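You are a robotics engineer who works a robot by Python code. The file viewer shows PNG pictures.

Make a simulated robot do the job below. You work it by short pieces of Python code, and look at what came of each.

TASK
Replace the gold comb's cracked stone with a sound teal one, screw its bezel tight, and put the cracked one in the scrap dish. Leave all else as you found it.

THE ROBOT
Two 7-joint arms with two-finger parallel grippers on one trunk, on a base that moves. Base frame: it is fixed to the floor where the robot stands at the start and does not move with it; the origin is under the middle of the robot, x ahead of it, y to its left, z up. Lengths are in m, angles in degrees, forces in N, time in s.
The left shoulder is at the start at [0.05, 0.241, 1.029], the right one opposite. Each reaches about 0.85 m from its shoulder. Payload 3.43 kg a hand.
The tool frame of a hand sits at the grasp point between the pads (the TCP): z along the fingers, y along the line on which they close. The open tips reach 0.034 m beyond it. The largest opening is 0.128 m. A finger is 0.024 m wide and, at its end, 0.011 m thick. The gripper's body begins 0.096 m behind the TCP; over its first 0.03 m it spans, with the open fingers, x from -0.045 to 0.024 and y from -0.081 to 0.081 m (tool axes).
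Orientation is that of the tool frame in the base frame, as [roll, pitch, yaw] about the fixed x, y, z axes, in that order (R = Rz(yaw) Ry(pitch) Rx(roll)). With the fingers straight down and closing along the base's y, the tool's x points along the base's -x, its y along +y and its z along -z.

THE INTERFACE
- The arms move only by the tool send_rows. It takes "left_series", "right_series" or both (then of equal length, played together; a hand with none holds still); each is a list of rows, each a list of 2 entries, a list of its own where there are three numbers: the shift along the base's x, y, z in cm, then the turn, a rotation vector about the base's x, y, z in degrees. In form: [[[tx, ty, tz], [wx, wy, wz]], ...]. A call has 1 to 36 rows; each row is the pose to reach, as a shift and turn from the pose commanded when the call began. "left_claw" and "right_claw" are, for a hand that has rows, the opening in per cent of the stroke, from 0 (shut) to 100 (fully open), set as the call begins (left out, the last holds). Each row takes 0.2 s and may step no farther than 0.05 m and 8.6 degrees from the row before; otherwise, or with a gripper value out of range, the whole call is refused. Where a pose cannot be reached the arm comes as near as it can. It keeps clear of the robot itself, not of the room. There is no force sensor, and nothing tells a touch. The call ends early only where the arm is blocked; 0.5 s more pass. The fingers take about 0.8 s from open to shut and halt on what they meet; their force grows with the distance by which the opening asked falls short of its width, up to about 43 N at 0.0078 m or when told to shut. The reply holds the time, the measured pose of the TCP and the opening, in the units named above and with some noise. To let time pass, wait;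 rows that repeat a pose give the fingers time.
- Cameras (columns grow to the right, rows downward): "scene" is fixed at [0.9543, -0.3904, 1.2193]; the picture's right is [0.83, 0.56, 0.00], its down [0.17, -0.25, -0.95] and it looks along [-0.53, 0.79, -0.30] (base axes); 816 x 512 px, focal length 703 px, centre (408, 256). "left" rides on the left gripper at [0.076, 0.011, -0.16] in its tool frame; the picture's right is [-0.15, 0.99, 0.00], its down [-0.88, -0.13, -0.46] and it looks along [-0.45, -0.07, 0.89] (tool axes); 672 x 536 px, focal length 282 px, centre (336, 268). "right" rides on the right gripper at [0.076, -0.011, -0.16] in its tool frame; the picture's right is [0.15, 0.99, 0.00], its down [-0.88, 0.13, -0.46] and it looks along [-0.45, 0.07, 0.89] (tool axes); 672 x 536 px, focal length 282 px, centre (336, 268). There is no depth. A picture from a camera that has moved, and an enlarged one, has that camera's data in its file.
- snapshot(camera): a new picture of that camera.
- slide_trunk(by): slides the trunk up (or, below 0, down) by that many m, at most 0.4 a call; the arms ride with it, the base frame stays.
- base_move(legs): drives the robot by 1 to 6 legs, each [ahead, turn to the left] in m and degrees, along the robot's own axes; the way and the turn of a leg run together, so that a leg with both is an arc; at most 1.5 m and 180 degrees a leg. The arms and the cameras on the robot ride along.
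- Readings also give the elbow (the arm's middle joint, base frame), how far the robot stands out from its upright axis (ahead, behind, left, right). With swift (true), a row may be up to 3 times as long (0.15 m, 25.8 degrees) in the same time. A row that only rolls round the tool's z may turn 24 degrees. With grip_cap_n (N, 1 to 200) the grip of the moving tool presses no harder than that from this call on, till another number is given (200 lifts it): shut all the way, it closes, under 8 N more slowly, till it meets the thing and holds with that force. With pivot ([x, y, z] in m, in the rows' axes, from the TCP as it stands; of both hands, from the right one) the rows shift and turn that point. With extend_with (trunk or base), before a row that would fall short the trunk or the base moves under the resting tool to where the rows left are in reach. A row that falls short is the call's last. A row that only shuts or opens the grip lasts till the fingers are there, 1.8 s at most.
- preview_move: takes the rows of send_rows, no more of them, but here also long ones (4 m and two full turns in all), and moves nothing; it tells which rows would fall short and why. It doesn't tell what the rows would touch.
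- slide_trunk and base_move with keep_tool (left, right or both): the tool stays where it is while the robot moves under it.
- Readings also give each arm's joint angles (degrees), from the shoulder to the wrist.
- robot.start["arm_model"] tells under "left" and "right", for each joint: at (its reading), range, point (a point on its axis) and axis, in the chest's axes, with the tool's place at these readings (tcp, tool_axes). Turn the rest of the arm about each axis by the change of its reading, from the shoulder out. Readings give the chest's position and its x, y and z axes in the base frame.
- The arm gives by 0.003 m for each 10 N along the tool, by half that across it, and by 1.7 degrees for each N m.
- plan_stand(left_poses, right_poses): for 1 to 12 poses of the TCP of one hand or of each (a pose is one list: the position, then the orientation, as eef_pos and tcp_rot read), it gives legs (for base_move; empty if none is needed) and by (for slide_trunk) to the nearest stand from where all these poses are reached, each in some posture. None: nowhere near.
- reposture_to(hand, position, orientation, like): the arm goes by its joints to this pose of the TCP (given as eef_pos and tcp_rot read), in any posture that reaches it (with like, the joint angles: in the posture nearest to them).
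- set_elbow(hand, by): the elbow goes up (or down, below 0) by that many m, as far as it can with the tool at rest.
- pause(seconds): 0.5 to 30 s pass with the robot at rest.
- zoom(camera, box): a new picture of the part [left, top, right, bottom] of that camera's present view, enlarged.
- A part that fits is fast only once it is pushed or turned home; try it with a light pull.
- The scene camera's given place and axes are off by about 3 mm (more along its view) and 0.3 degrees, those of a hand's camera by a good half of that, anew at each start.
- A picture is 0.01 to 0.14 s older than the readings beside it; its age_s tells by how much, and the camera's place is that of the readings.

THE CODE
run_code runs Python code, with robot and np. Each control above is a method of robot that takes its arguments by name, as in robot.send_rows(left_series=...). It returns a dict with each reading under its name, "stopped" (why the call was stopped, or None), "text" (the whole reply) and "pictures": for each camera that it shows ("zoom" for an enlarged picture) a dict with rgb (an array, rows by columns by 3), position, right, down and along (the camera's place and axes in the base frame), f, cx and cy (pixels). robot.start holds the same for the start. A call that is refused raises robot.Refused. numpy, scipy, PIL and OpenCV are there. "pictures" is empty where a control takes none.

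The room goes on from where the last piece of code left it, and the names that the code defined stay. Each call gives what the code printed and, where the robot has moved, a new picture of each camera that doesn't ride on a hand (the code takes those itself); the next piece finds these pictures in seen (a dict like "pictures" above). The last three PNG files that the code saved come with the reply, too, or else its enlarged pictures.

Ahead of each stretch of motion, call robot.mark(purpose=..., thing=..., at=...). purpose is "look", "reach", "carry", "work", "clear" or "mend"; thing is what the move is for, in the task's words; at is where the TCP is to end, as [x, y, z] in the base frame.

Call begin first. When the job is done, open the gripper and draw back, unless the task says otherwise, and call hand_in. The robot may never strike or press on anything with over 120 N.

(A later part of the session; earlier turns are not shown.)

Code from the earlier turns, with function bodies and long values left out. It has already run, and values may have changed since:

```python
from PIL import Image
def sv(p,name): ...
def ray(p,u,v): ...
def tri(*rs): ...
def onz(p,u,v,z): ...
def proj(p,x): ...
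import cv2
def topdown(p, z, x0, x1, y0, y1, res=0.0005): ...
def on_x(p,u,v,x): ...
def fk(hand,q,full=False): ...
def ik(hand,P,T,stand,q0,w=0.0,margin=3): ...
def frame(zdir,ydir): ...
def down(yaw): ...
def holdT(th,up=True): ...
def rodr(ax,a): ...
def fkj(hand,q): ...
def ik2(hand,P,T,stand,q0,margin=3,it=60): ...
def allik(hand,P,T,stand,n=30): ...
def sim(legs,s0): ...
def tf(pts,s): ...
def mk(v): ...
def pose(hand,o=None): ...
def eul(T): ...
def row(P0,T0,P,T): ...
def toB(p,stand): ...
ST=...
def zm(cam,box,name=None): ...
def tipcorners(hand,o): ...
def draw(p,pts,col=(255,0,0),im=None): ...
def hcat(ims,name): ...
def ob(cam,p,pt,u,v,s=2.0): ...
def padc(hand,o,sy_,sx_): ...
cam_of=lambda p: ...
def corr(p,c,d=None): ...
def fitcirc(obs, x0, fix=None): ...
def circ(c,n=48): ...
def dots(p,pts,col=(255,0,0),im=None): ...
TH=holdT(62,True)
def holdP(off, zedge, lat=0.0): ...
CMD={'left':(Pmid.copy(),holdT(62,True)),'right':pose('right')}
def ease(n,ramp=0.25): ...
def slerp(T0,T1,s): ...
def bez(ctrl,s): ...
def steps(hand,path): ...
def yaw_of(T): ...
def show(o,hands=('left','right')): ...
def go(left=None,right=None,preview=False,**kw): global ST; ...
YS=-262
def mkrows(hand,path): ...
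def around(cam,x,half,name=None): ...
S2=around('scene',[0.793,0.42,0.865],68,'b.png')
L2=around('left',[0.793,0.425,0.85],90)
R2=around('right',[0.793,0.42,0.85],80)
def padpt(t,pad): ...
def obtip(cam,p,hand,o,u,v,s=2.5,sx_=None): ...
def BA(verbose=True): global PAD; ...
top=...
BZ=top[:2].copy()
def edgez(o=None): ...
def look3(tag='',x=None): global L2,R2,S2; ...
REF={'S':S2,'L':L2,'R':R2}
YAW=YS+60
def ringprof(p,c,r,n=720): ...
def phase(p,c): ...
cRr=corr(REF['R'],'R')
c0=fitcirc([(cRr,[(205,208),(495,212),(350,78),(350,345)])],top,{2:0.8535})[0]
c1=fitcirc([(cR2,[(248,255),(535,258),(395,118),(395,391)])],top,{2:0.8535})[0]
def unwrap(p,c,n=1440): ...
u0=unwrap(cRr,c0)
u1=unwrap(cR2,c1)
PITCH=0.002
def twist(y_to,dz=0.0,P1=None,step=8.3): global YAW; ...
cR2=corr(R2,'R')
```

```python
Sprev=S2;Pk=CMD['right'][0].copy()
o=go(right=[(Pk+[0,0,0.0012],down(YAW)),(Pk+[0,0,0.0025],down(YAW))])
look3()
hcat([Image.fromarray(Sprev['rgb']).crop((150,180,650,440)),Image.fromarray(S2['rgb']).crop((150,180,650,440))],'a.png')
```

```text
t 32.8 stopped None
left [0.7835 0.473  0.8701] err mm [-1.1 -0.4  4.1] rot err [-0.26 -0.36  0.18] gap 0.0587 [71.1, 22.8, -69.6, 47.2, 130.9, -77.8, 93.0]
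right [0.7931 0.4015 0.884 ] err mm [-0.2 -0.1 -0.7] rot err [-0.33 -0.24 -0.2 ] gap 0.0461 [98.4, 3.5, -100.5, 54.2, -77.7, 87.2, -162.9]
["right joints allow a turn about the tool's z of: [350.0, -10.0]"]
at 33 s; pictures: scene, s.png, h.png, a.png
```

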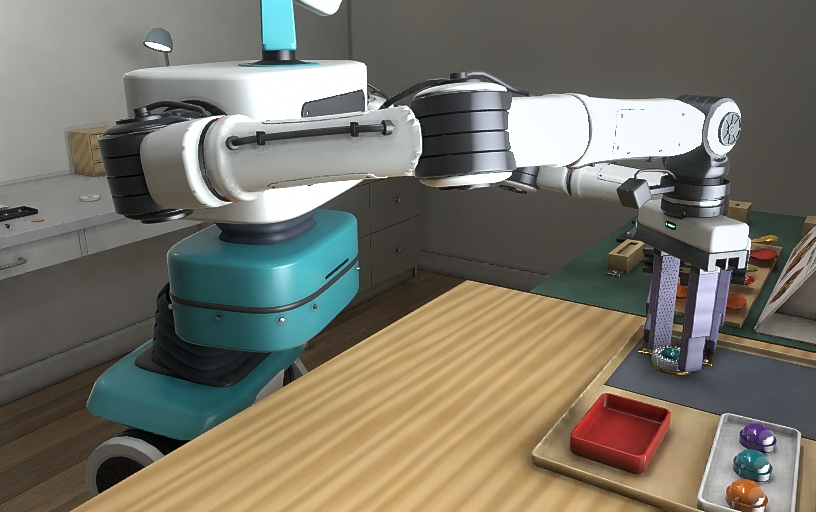

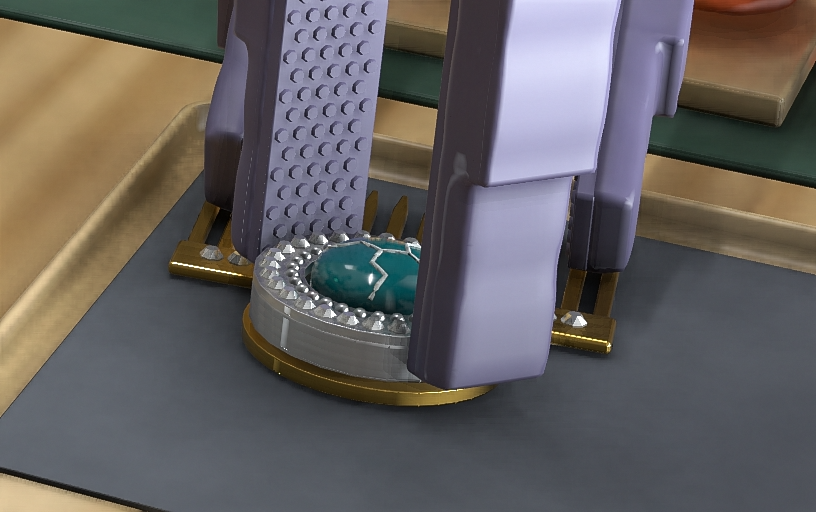

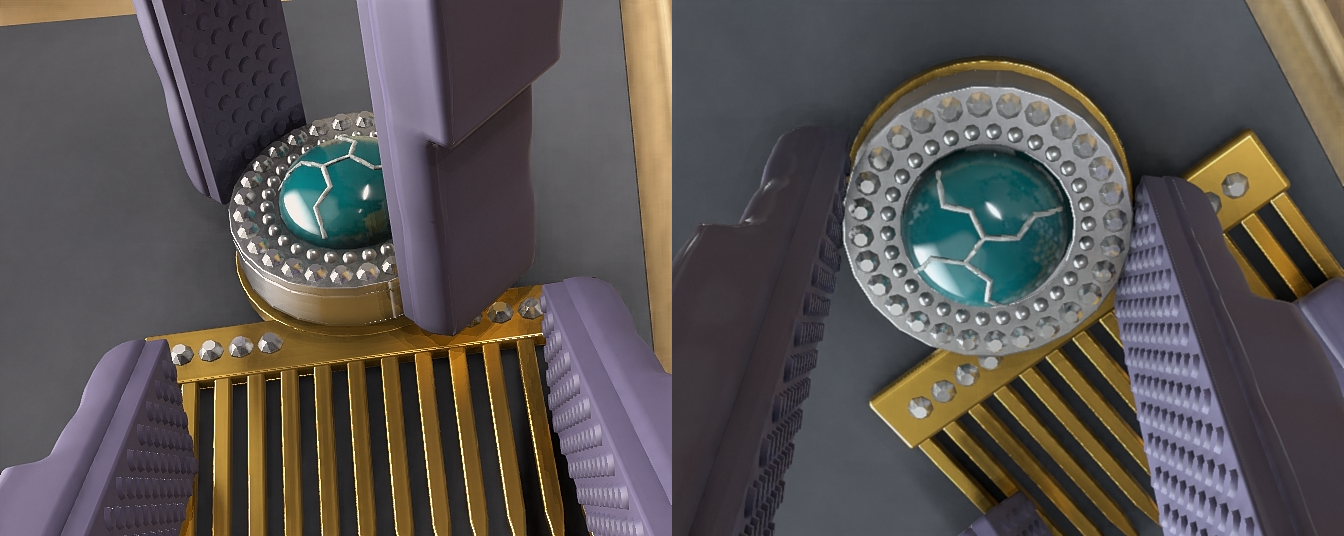

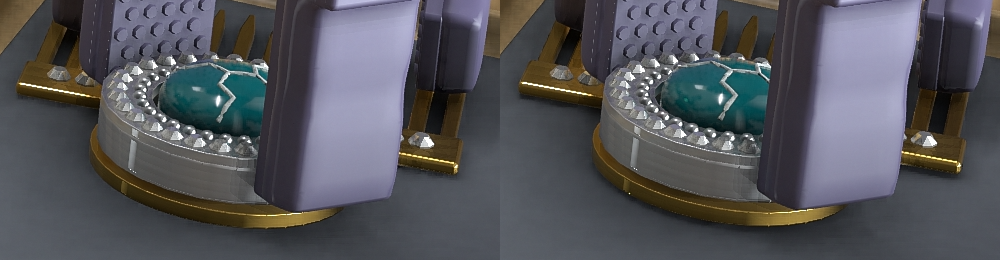

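```python
print(ST['chest position'],ST['robot x, y, heading'],ST['chest axes'])
robot.mark(purpose='work',thing="bezel",at=[*BZ,0.882])
Pk=Pk+[0.0002,0,0]
o=go(right=[(Pk,down(YAW))]*2,right_claw=43)
o=go(right=twist(-272,0.0,step=23))
print(ST['chest position'])
look3()
cL2=corr(L2,'L');cR2=corr(R2,'R');cS2=corr(S2,'S')
```

```text
[0.2434, 0.2586, 1.0893] [0.2412, 0.2616, 17.3] [[0.9547, 0.2977, 0.0], [-0.2977, 0.9547, 0.0], [0.0, 0.0001, 1.0]]
t 33.8 stopped None
left [0.7834 0.473  0.8699] err mm [-1.2 -0.4  3.9] rot err [-0.26 -0.36  0.18] gap 0.0587 [71.1, 22.8, -69.6, 47.2, 130.9, -77.8, 93.0]
right [0.7933 0.4011 0.8841] err mm [-0.2 -0.5  1.9] rot err [ 0.   0.  -0.3] gap 0.0548 [98.3, 3.9, -100.3, 54.5, -77.6, 86.9, -162.9]
["right joints allow a turn about the tool's z of: [350.0, -10.0]"]
t 37.3 stopped None
left [0.7833 0.473  0.8699] err mm [-1.3 -0.4  3.9] rot err [-0.26 -0.36  0.18] gap 0.0587 [71.2, 22.9, -69.6, 47.4, 130.9, -77.8, 93.3]
right [0.7928 0.4012 0.8836] err mm [-0.7 -0.4  1.4] rot err [ 0.09 -0.2  -0.3 ] gap 0.0548 [110.5, -1.2, -126.7, 54.8, -50.8, 74.8, 153.5]
["right joints allow a turn about the tool's z of: [20.0, -330.0]"]
[0.2427, 0.2587, 1.087]
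at 37 s; pictures: scene, s.png, h.png
```

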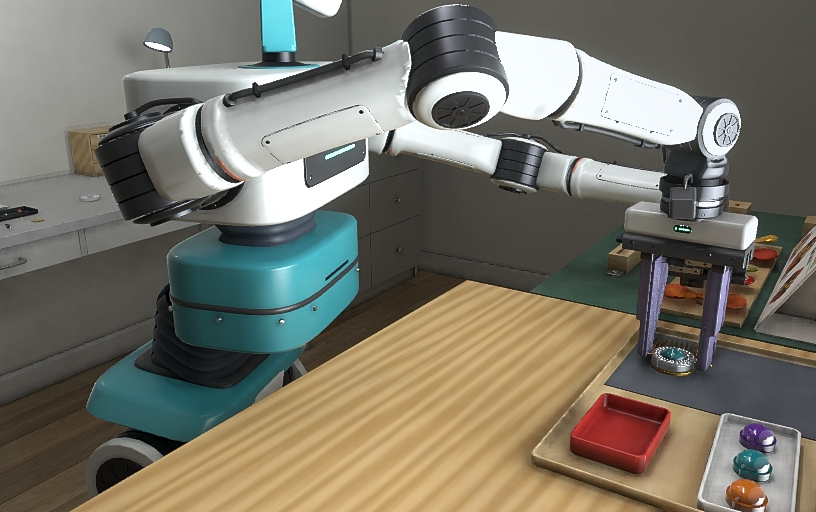

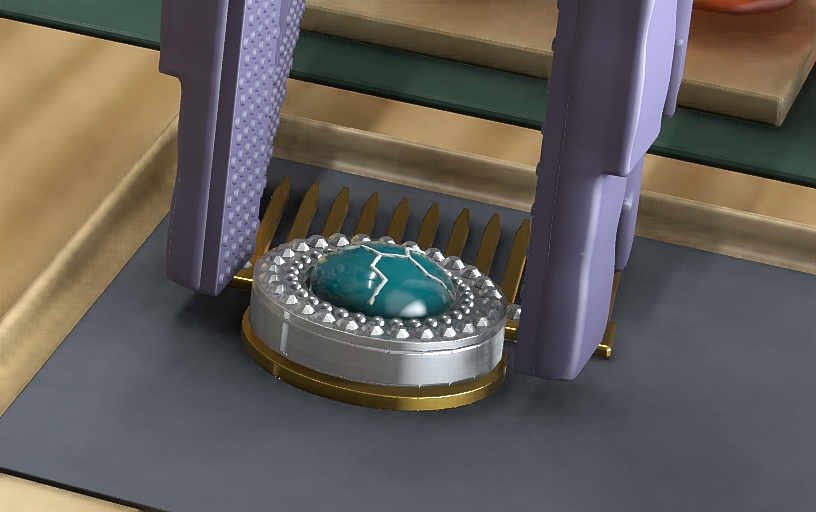

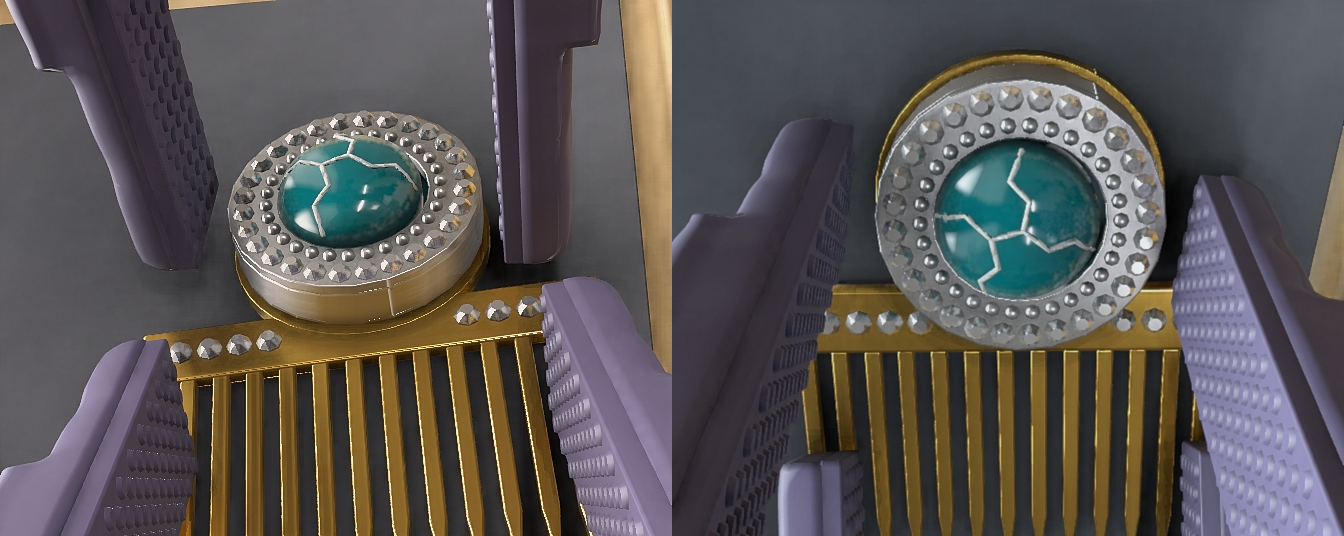

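```python
SB=S2;REF2={'S':S2,'L':L2,'R':R2}
Pk=CMD['right'][0]+[-0.0003,0.0003,-0.0003]
o=go(right=[(Pk,down(YAW))],right_claw=0)
o=go(right=twist(-82,0.002))
look3()
hcat([Image.fromarray(SB['rgb']).crop((150,180,650,440)),Image.fromarray(S2['rgb']).crop((150,180,650,440))],'a.png')
```

```text
t 38.0 stopped None
left [0.7834 0.473  0.8699] err mm [-1.2 -0.4  3.9] rot err [-0.26 -0.36  0.18] gap 0.0587 [71.2, 22.9, -69.6, 47.4, 130.9, -77.8, 93.3]
right [0.7936 0.4026 0.8829] err mm [0.4 0.7 1. ] rot err [ 0.09 -0.3   0.1 ] gap 0.0459 [110.3, -1.3, -126.6, 54.5, -50.9, 74.8, 153.0]
["right joints allow a turn about the tool's z of: [20.0, -330.0]"]
t 43.6 stopped None
left [0.7831 0.4729 0.8702] err mm [-1.5 -0.5  4.2] rot err [-0.25 -0.41  0.07] gap 0.0591 [71.2, 23.0, -69.5, 47.5, 130.9, -77.9, 93.2]
right [0.7932 0.4027 0.8833] err mm [ 0.   0.8 -0.6] rot err [-0.18 -0.13  0.  ] gap 0.0462 [102.1, 2.8, -107.7, 54.3, -70.2, 83.7, -32.1]
["right joints allow a turn about the tool's z of: [210.0, -140.0]"]
at 44 s; pictures: scene, s.png, h.png, a.png
```

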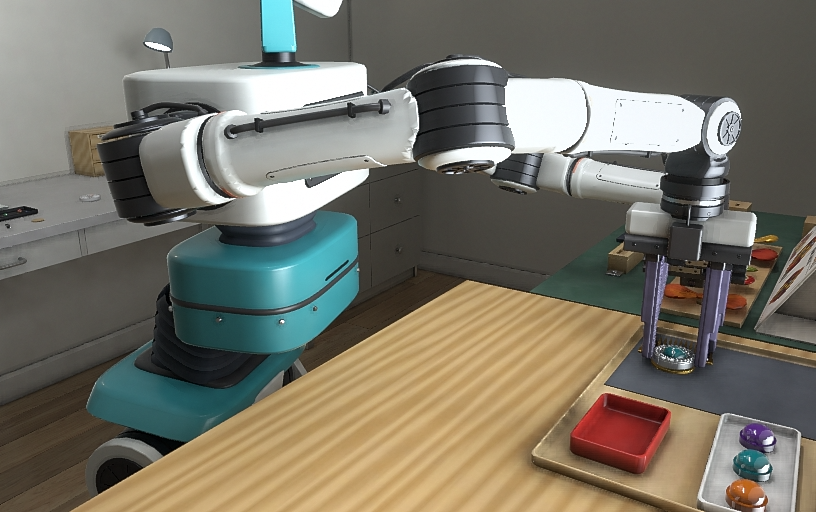

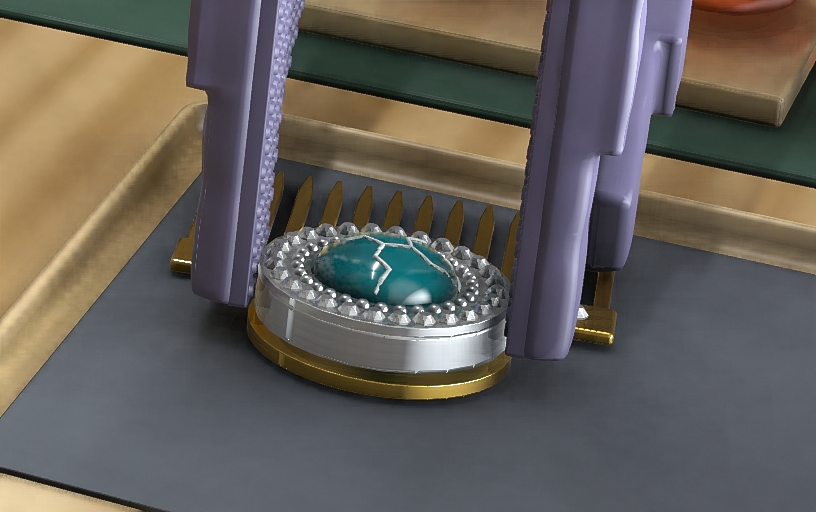

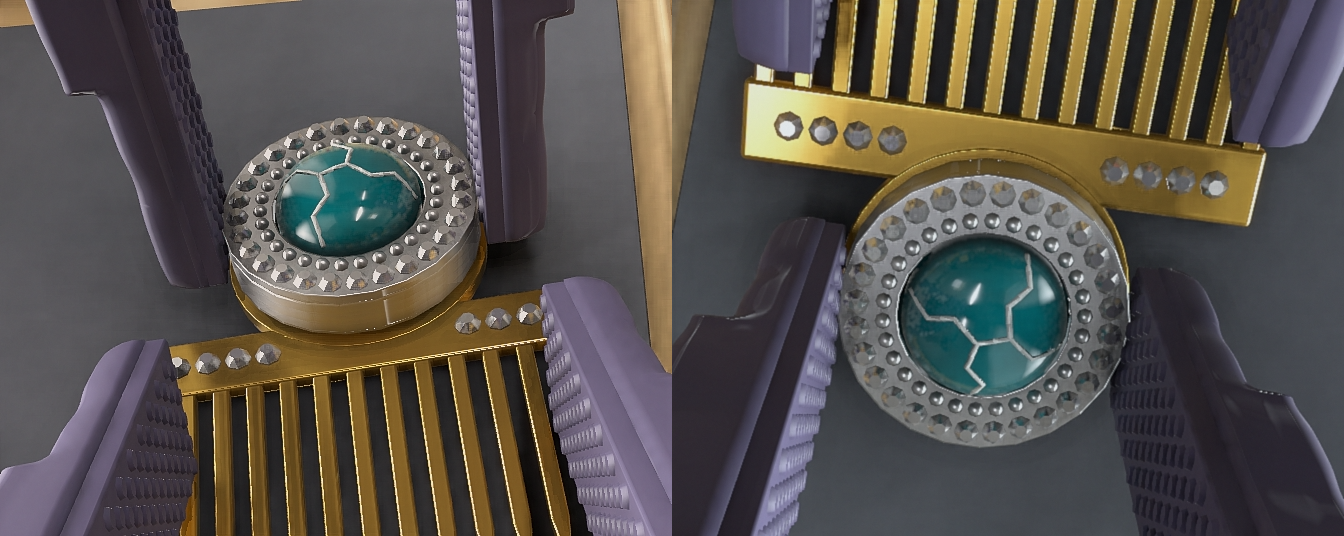

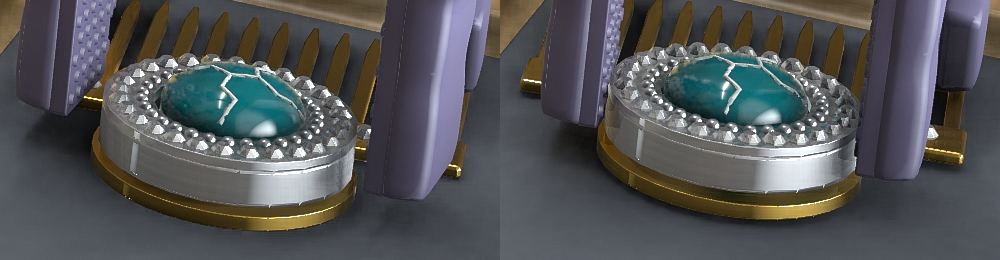

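```python
SB2=S2
o=go(right=twist(52,0.0004))
look3()
hcat([Image.fromarray(SB2['rgb']).crop((150,180,650,440)),Image.fromarray(S2['rgb']).crop((150,180,650,440))],'a.png')
```

```text
t 47.7 stopped None
left [0.7841 0.4735 0.8701] err mm [-0.5  0.1  4.1] rot err [-0.29 -0.13  0.04] gap 0.0589 [71.2, 22.4, -69.6, 46.2, 131.0, -78.3, 92.7]
right [0.794  0.4028 0.8848] err mm [0.8 0.9 0.5] rot err [-0.12 -0.16 -0.1 ] gap 0.0462 [97.7, 3.6, -99.3, 53.9, -78.8, 87.6, -165.2]
["right joints allow a turn about the tool's z of: [350.0, 0.0]"]
at 48 s; pictures: scene, s.png, h.png, a.png
```

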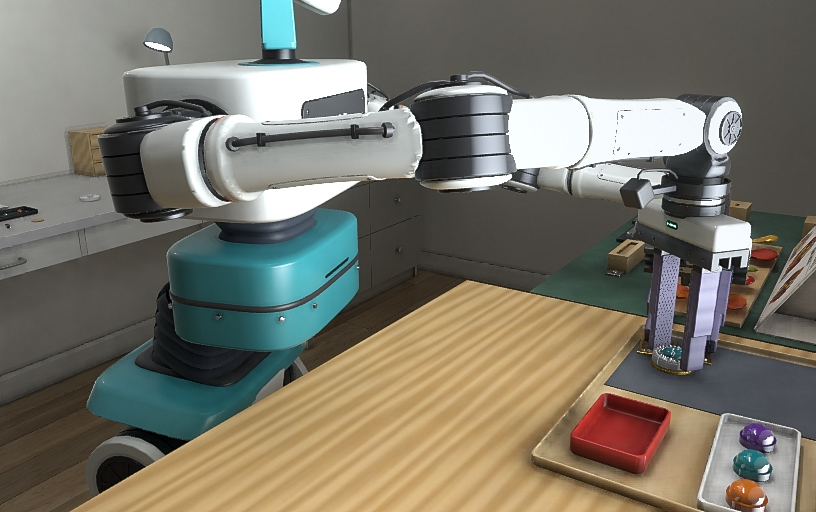

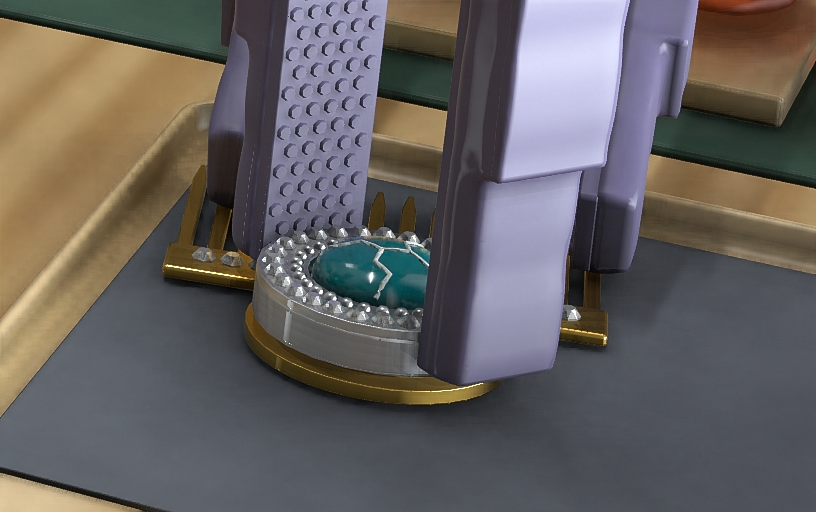

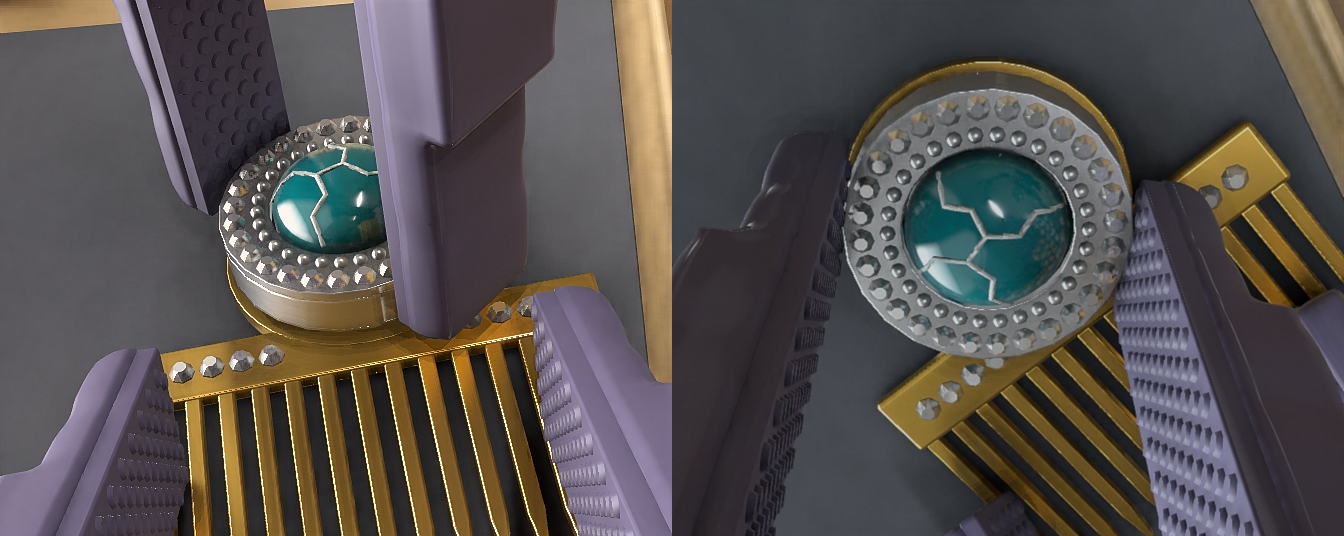

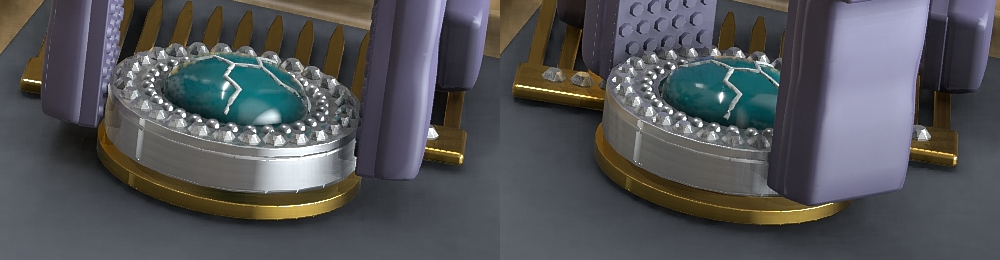

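```python
Sprev=S2;Pk=CMD['right'][0].copy()
o=go(right=[(Pk+[0,0,0.001],down(YAW)),(Pk+[0,0,0.002],down(YAW))])
print(ST['chest position'])
look3()
hcat([Image.fromarray(Sprev['rgb']).crop((150,180,650,440)),Image.fromarray(S2['rgb']).crop((150,180,650,440))],'a.png')
```

```text
t 48.2 stopped None
left [0.7843 0.4736 0.8704] err mm [-0.3  0.2  4.4] rot err [-0.39 -0.1   0.15] gap 0.0589 [71.2, 22.3, -69.6, 46.2, 131.0, -78.3, 92.8]
right [0.793  0.4026 0.8849] err mm [-0.2  0.7 -1.4] rot err [-0.18 -0.24 -0.1 ] gap 0.0462 [97.8, 3.7, -99.3, 54.1, -78.8, 87.8, -165.0]
["right joints allow a turn about the tool's z of: [350.0, 0.0]"]
[0.2427, 0.2589, 1.09]
at 48 s; pictures: scene, s.png, h.png, a.png
```

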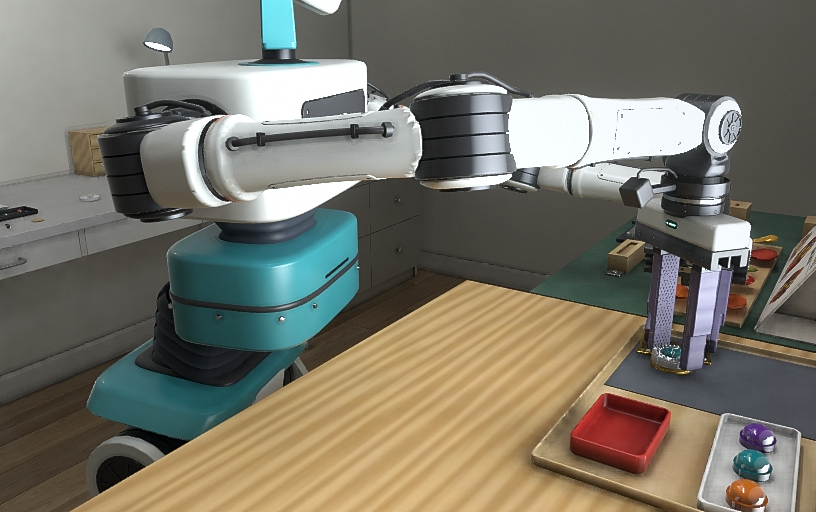

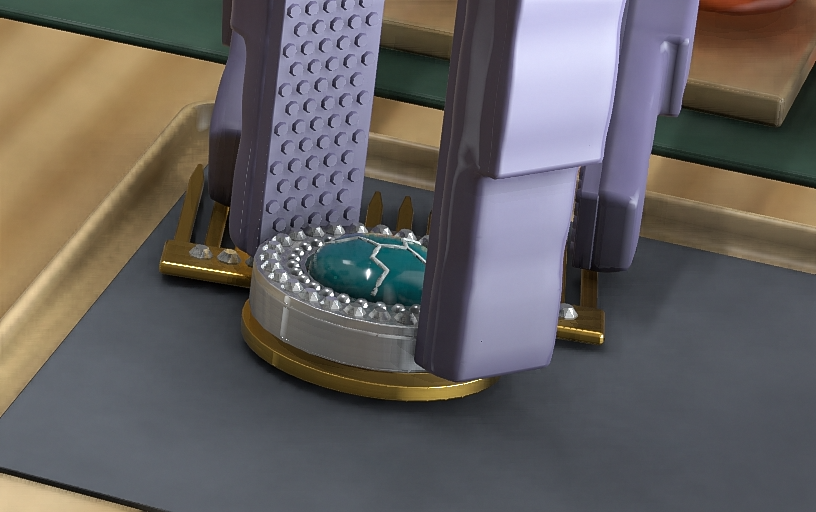

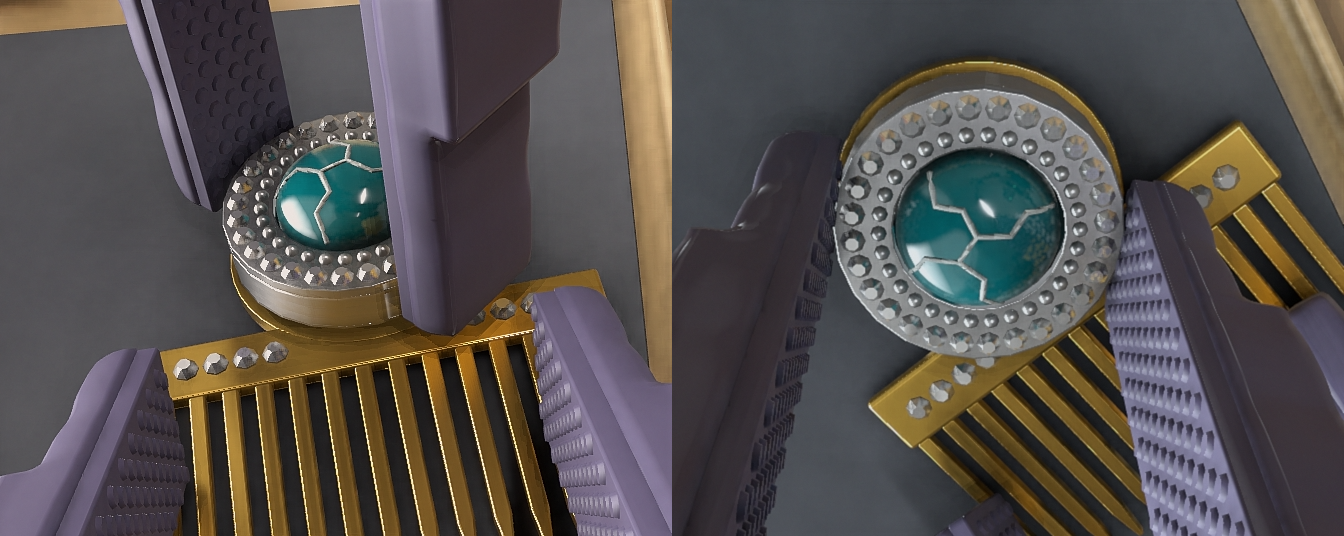

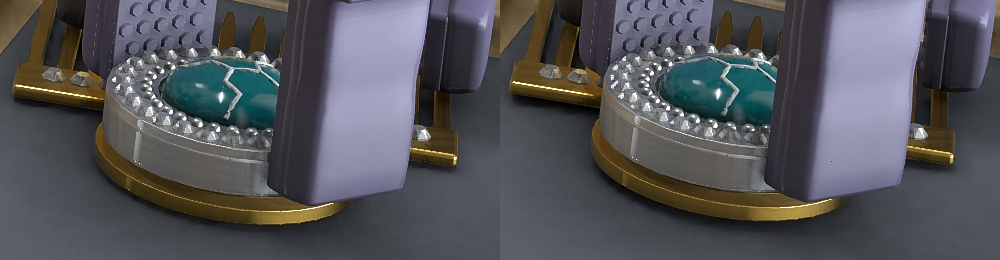

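```python
Pk=Pk+[0,0,-0.0012]
Pl=CMD['left'][0]+[0,0,-0.0012]
o=go(left=[(Pl,TH)]*2,right=[(Pk,down(YAW))]*2,right_claw=43)
o=go(right=twist(-268,0.0,step=23))
look3()
cL2=corr(L2,'L');cR2=corr(R2,'R');cS2=corr(S2,'S')
```

```text
t 49.9 stopped None
left [0.7839 0.4735 0.8696] err mm [-0.7  0.1  4.8] rot err [-0.37 -0.28  0.1 ] gap 0.0589 [71.0, 22.3, -69.5, 46.2, 131.0, -78.2, 92.5]
right [0.7932 0.4025 0.8829] err mm [ 0.   0.6 -0.2] rot err [ 0.06  0.08 -0.2 ] gap 0.0549 [97.5, 3.9, -99.1, 54.3, -78.8, 87.4, -165.1]
["left joints allow a turn about the tool's z of: [270.0, -80.0]", "right joints allow a turn about the tool's z of: [350.0, 0.0]"]
t 53.4 stopped None
left [0.7839 0.4733 0.8696] err mm [-0.7 -0.1  4.8] rot err [-0.37 -0.28  0.1 ] gap 0.0589 [71.2, 22.4, -69.5, 46.4, 131.0, -78.2, 92.8]
right [0.7937 0.4022 0.8838] err mm [0.5 0.3 0.7] rot err [-0.09 -0.3  -0.4 ] gap 0.0549 [109.4, -1.0, -124.7, 54.2, -53.0, 75.7, 150.0]
["right joints allow a turn about the tool's z of: [30.0, -320.0]"]
at 53 s; pictures: scene, s.png, h.png
```

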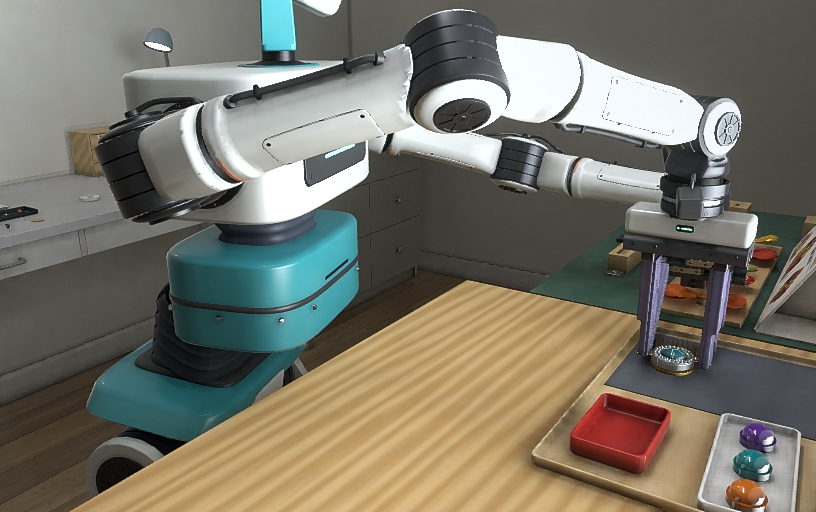

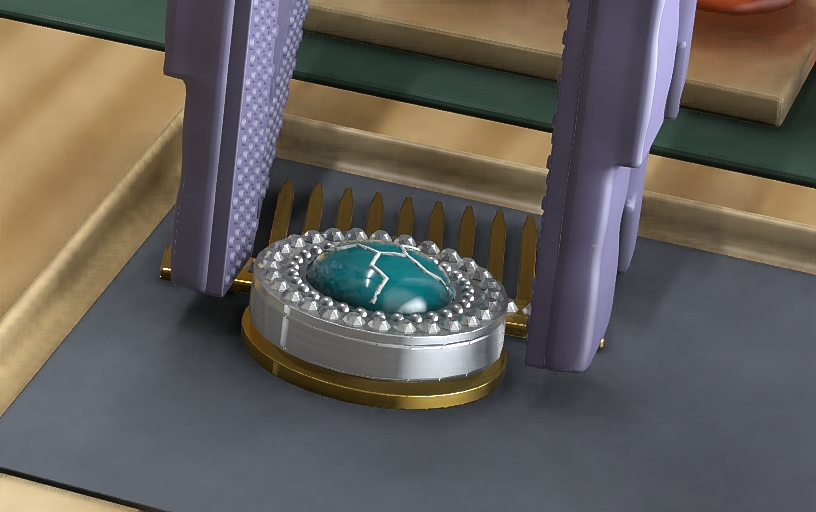

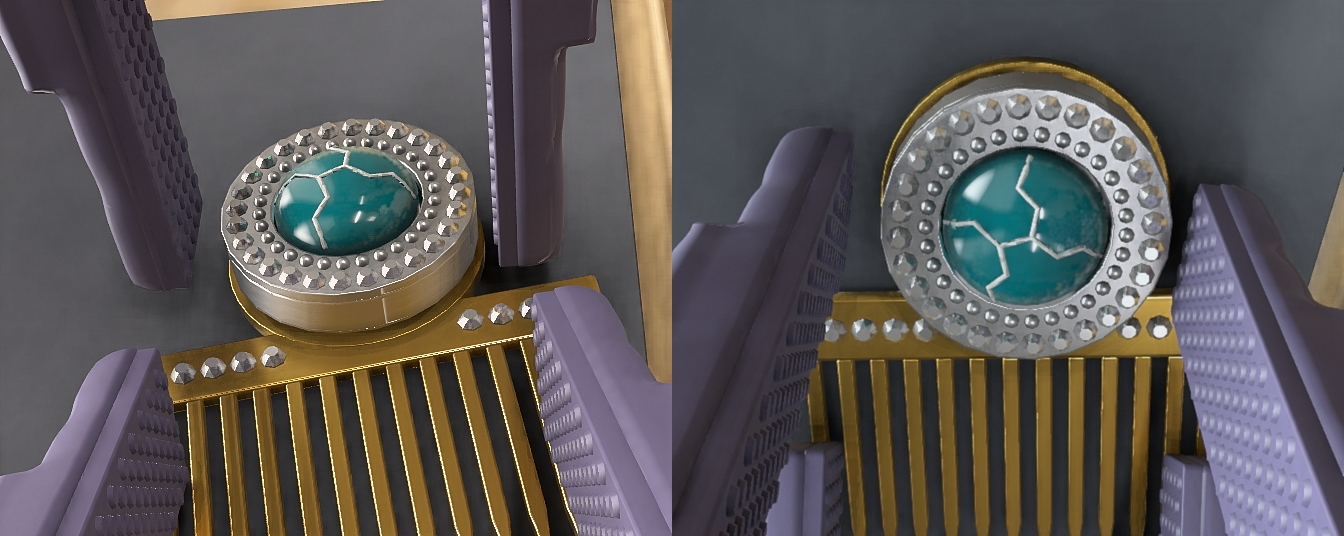

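```python
c,e=fitcirc([(cR2,[(209,218),(499,225),(355,87),(355,359)])],top,{3:0.0236});print(c,e,'rel',c[:3]-pose('right')[0])
rel=c[:3]-pose('right')[0]
SB=S2
Pk=CMD['right'][0]+[np.clip(rel[0],-0.002,0.002),np.clip(rel[1],-0.001,0.001),0]
o=go(right=[(Pk,down(YAW))],right_claw=0)
o=go(right=twist(-82,0.0016))
look3()
hcat([Image.fromarray(SB['rgb']).crop((150,180,650,440)),Image.fromarray(S2['rgb']).crop((150,180,650,440))],'a.png')
```

```text
[0.7923 0.4024 0.8558 0.0236] 0.06 rel [-0.0014  0.0002 -0.028 ]
t 54.4 stopped None
left [0.7839 0.4733 0.8696] err mm [-0.7 -0.1  4.8] rot err [-0.37 -0.28  0.1 ] gap 0.0589 [71.2, 22.4, -69.5, 46.4, 131.0, -78.2, 92.8]
right [0.7912 0.4013 0.8837] err mm [-0.6 -0.9  0.6] rot err [-0.19 -0.31 -0.4 ] gap 0.0459 [109.7, -0.9, -124.7, 54.8, -53.1, 75.7, 150.4]
["right joints allow a turn about the tool's z of: [30.0, -320.0]"]
t 59.6 stopped None
left [0.7839 0.4733 0.8696] err mm [-0.7 -0.1  4.8] rot err [-0.37 -0.28  0.1 ] gap 0.0589 [71.2, 22.5, -69.5, 46.5, 131.0, -78.2, 92.9]
right [0.7903 0.4022 0.8859] err mm [-1.5  0.   1.2] rot err [-0.09 -0.11  0.  ] gap 0.0459 [101.6, 3.1, -106.3, 54.7, -71.6, 84.3, -31.7]
["right joints allow a turn about the tool's z of: [210.0, -140.0]"]
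at 60 s; pictures: scene, s.png, h.png, a.png
```

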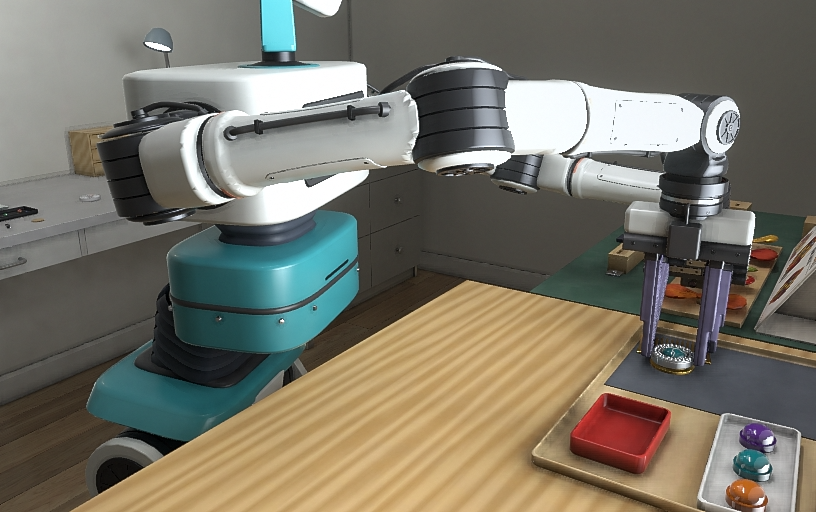

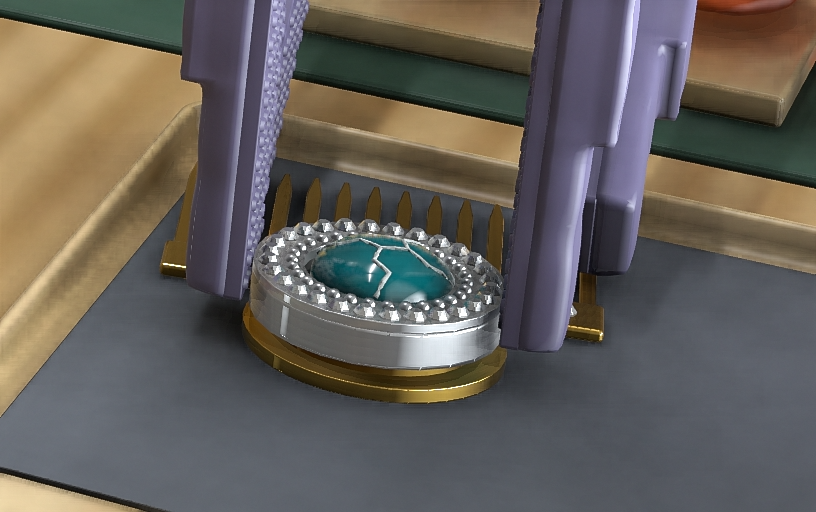

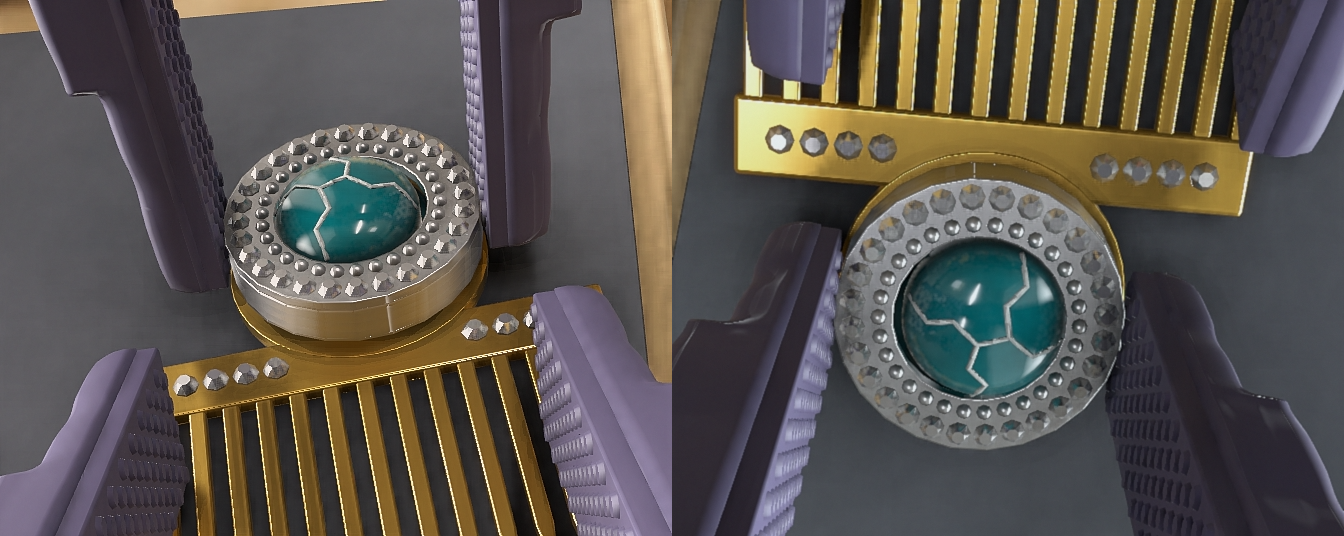

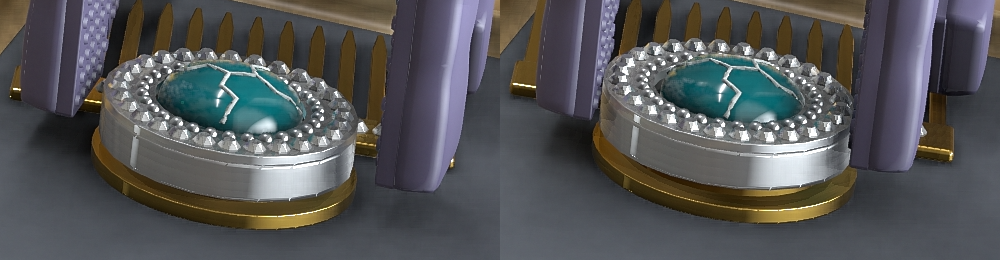

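```python
BPARK=np.array([0.85,0.352])
P0=CMD['right'][0].copy();ZFREE=P0[2];print(P0)
robot.mark(purpose='carry',thing="bezel",at=[*BPARK,0.879])
o=go(right=[(P0+[0,0,dz],down(YAW)) for dz in (0.002,0.006,0.012,0.020)])
look3(x=[0.792,0.403,0.858])
```

```text
[0.7918 0.4022 0.8847]
t 60.8 stopped None
left [0.7839 0.4733 0.8696] err mm [-0.7 -0.1  4.8] rot err [-0.37 -0.28  0.1 ] gap 0.0589 [71.2, 22.5, -69.5, 46.5, 131.0, -78.2, 92.9]
right [0.7907 0.4032 0.9052] err mm [-1.1  1.   0.5] rot err [-0.09 -0.11 -0.1 ] gap 0.0459 [103.2, 2.8, -105.4, 53.8, -70.8, 86.3, -32.0]
["right joints allow a turn about the tool's z of: [210.0, -140.0]"]
at 61 s; pictures: scene, s.png, h.png
```

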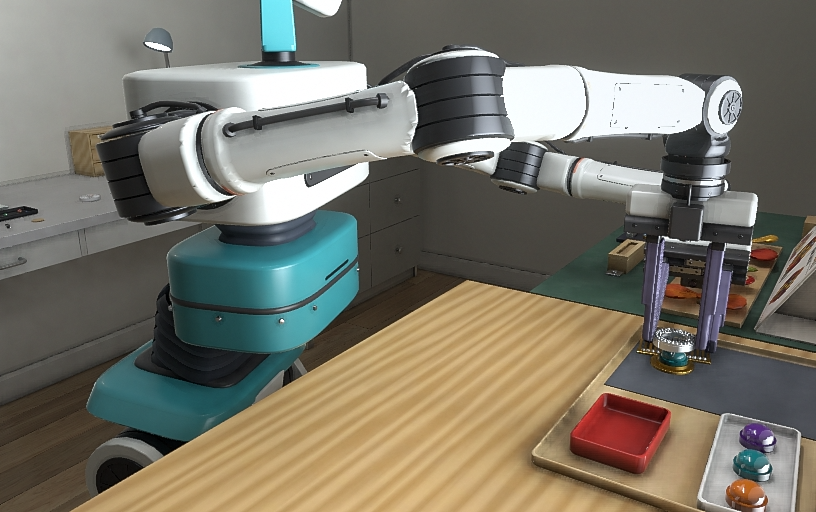

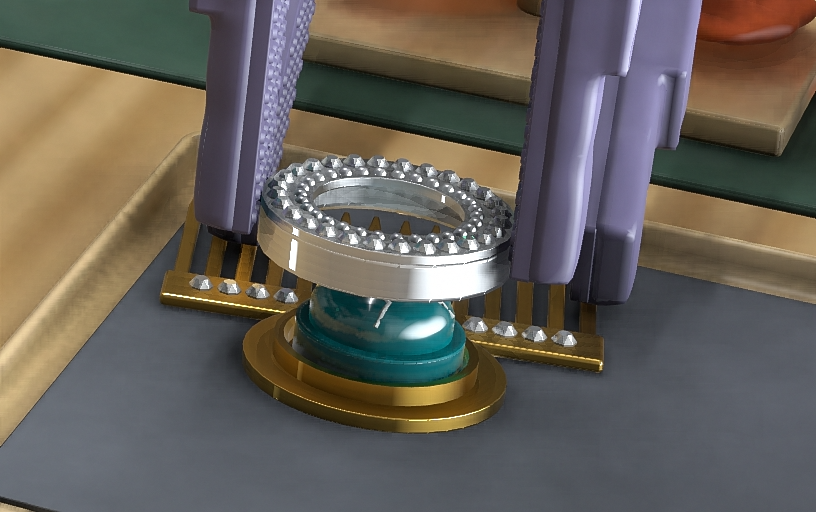

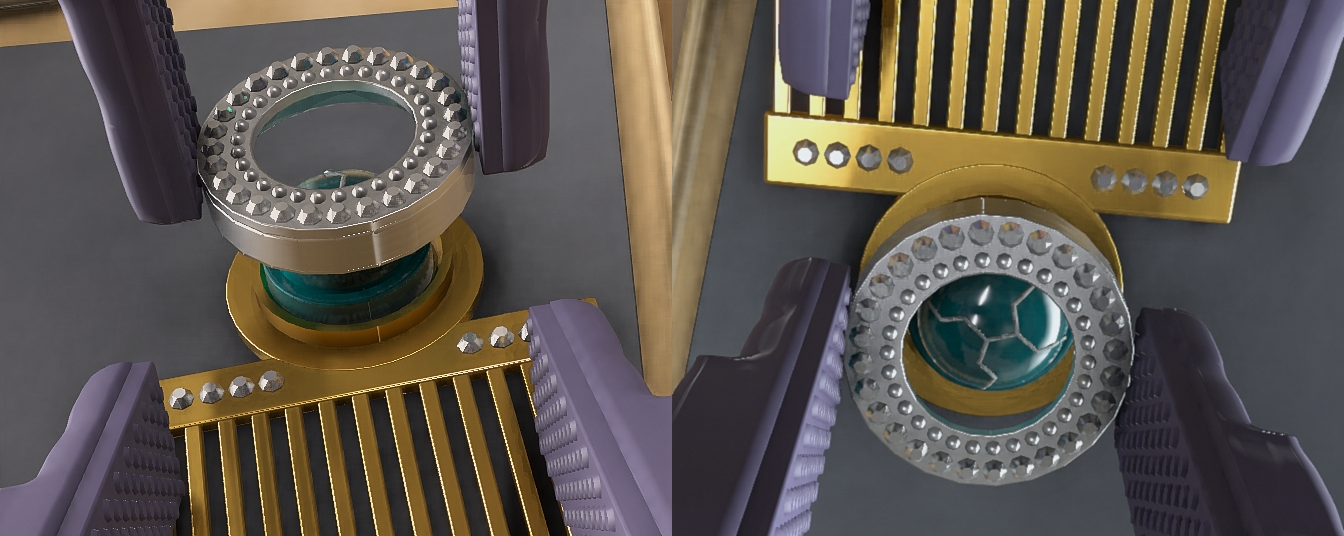

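```python
SO=S2;LO=L2
P0=CMD['right'][0].copy();P1=np.r_[BPARK,0.8779]
ctrl=[P0,P0+[0.012,-0.010,0.014],np.r_[BPARK,0.925],np.r_[BPARK,0.90],P1]
path=[(bez(ctrl,s),down(YAW)) for s in ease(11,0.4)]
print([p[0].round(3).tolist() for p in path])
o=go(right=path)
S3=around('scene',[0.825,0.375,0.85],90,'s.png')
L2=around('left',[0.792,0.405,0.85],56);R2=around('right',[*BPARK,0.85],75)
hcat([Image.fromarray(L2['rgb']),Image.fromarray(R2['rgb'])],'h.png')
S2=around('scene',[0.792,0.404,0.85],68,'a.png')
```

```text
[[0.794, 0.401, 0.907], [0.798, 0.397, 0.91], [0.806, 0.39, 0.913], [0.818, 0.38, 0.915], [0.83, 0.37, 0.915], [0.839, 0.361, 0.911], [0.846, 0.356, 0.903], [0.849, 0.353, 0.894], [0.85, 0.352, 0.886], [0.85, 0.352, 0.881], [0.85, 0.352, 0.878]]
t 63.2 stopped None
left [0.7839 0.4734 0.8696] err mm [-0.7  0.   4.8] rot err [-0.37 -0.24  0.11] gap 0.0589 [71.0, 22.3, -69.5, 46.2, 131.0, -78.2, 92.6]
right [0.8502 0.3522 0.8789] err mm [0.2 0.2 1. ] rot err [-0.09 -0.11 -0.1 ] gap 0.0459 [99.4, 6.3, -107.8, 45.7, -71.7, 84.8, -43.4]
["right joints allow a turn about the tool's z of: [220.0, -130.0]"]
at 63 s; pictures: scene, s.png, h.png, a.png
```

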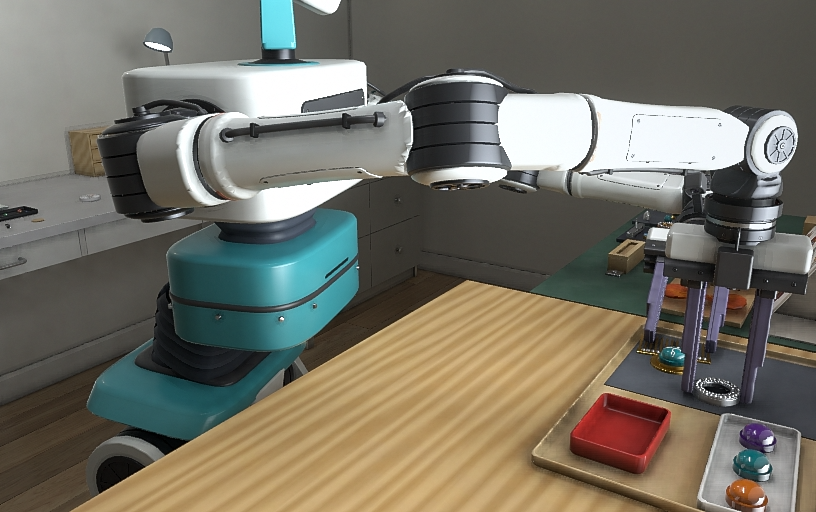

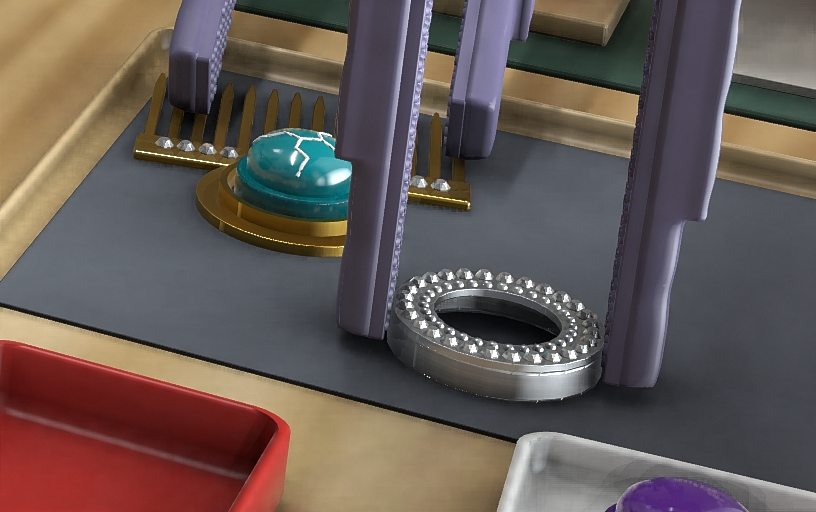

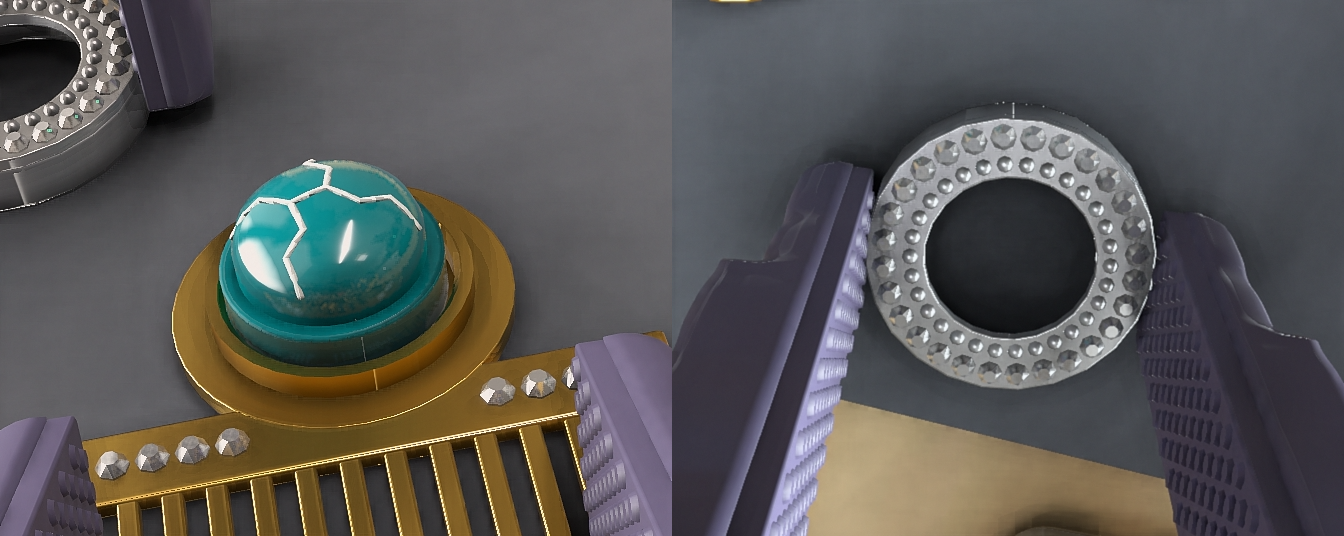

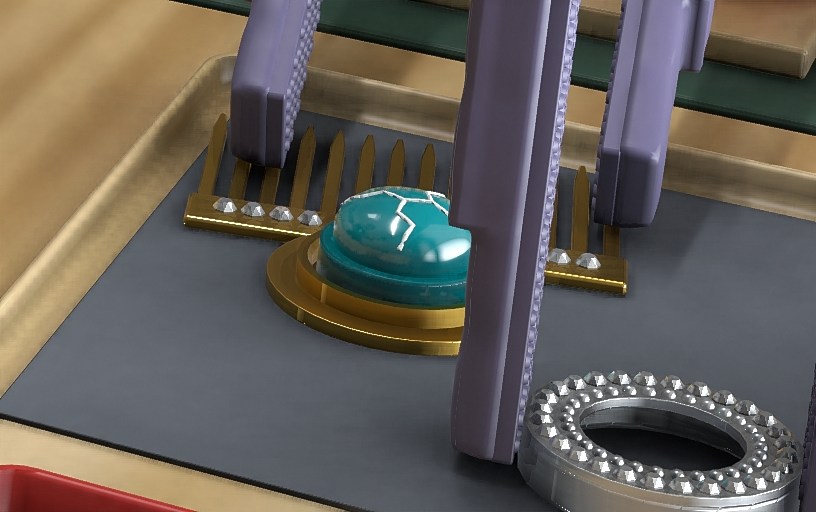

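```python
cL2=corr(L2,'L');cSO=corr(SO,'S');cR2=corr(R2,'R')
def both(name,lp,sp,x0):
    c,e=fitcirc([(cL2,lp),(cSO,sp)],x0);print(name,c,e);return c
plate=both('plate top',[(173,320),(514,285),(340,426),(215,398),(470,375)],[(243,345),(506,385),(400,419),(300,398)],[0.792,0.404,0.844,0.024])
col=both('collar top',[(207,300),(476,268),(345,373),(245,354),(440,334)],[(274,330),(478,362),(390,389),(310,370)],[0.792,0.404,0.847,0.019])
fl=both('flange top',[(219,268),(445,243),(335,339),(250,320),(415,304)],[(297,315),(466,343),(390,362),(330,347)],[0.792,0.404,0.85,0.016])
coli=fitcirc([(cL2,[(219,295),(461,265),(345,366)])],col,{2:col[2]});print('collar inner',coli)
SEATL=L2;SEAT=col.copy()
hcat([dots(cL2,circ(plate)+circ(col)+circ(fl)),dots(cSO,circ(plate)+circ(col)+circ(fl))],'a.png')
c,e=fitcirc([(cR2,[(198,250),(485,255),(340,119),(340,389)])],[*BPARK,0.85,0.0236],{3:0.0236});print('bezel in hand',c,e,pose('right')[1].T@(c[:3]-pose('right')[0]))
```

```text
plate top [0.7914 0.4039 0.8434 0.0245] 0.43
collar top [0.7913 0.4034 0.8472 0.019 ] 0.25
flange top [0.792  0.4041 0.8512 0.0157] 0.26
collar inner (array([0.7916, 0.4041, 0.8472, 0.0171]), np.float64(0.0))
bezel in hand [0.851  0.3532 0.8487 0.0236] 0.12 [0.0009 0.0008 0.0302]
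at 63 s; pictures: a.png
```

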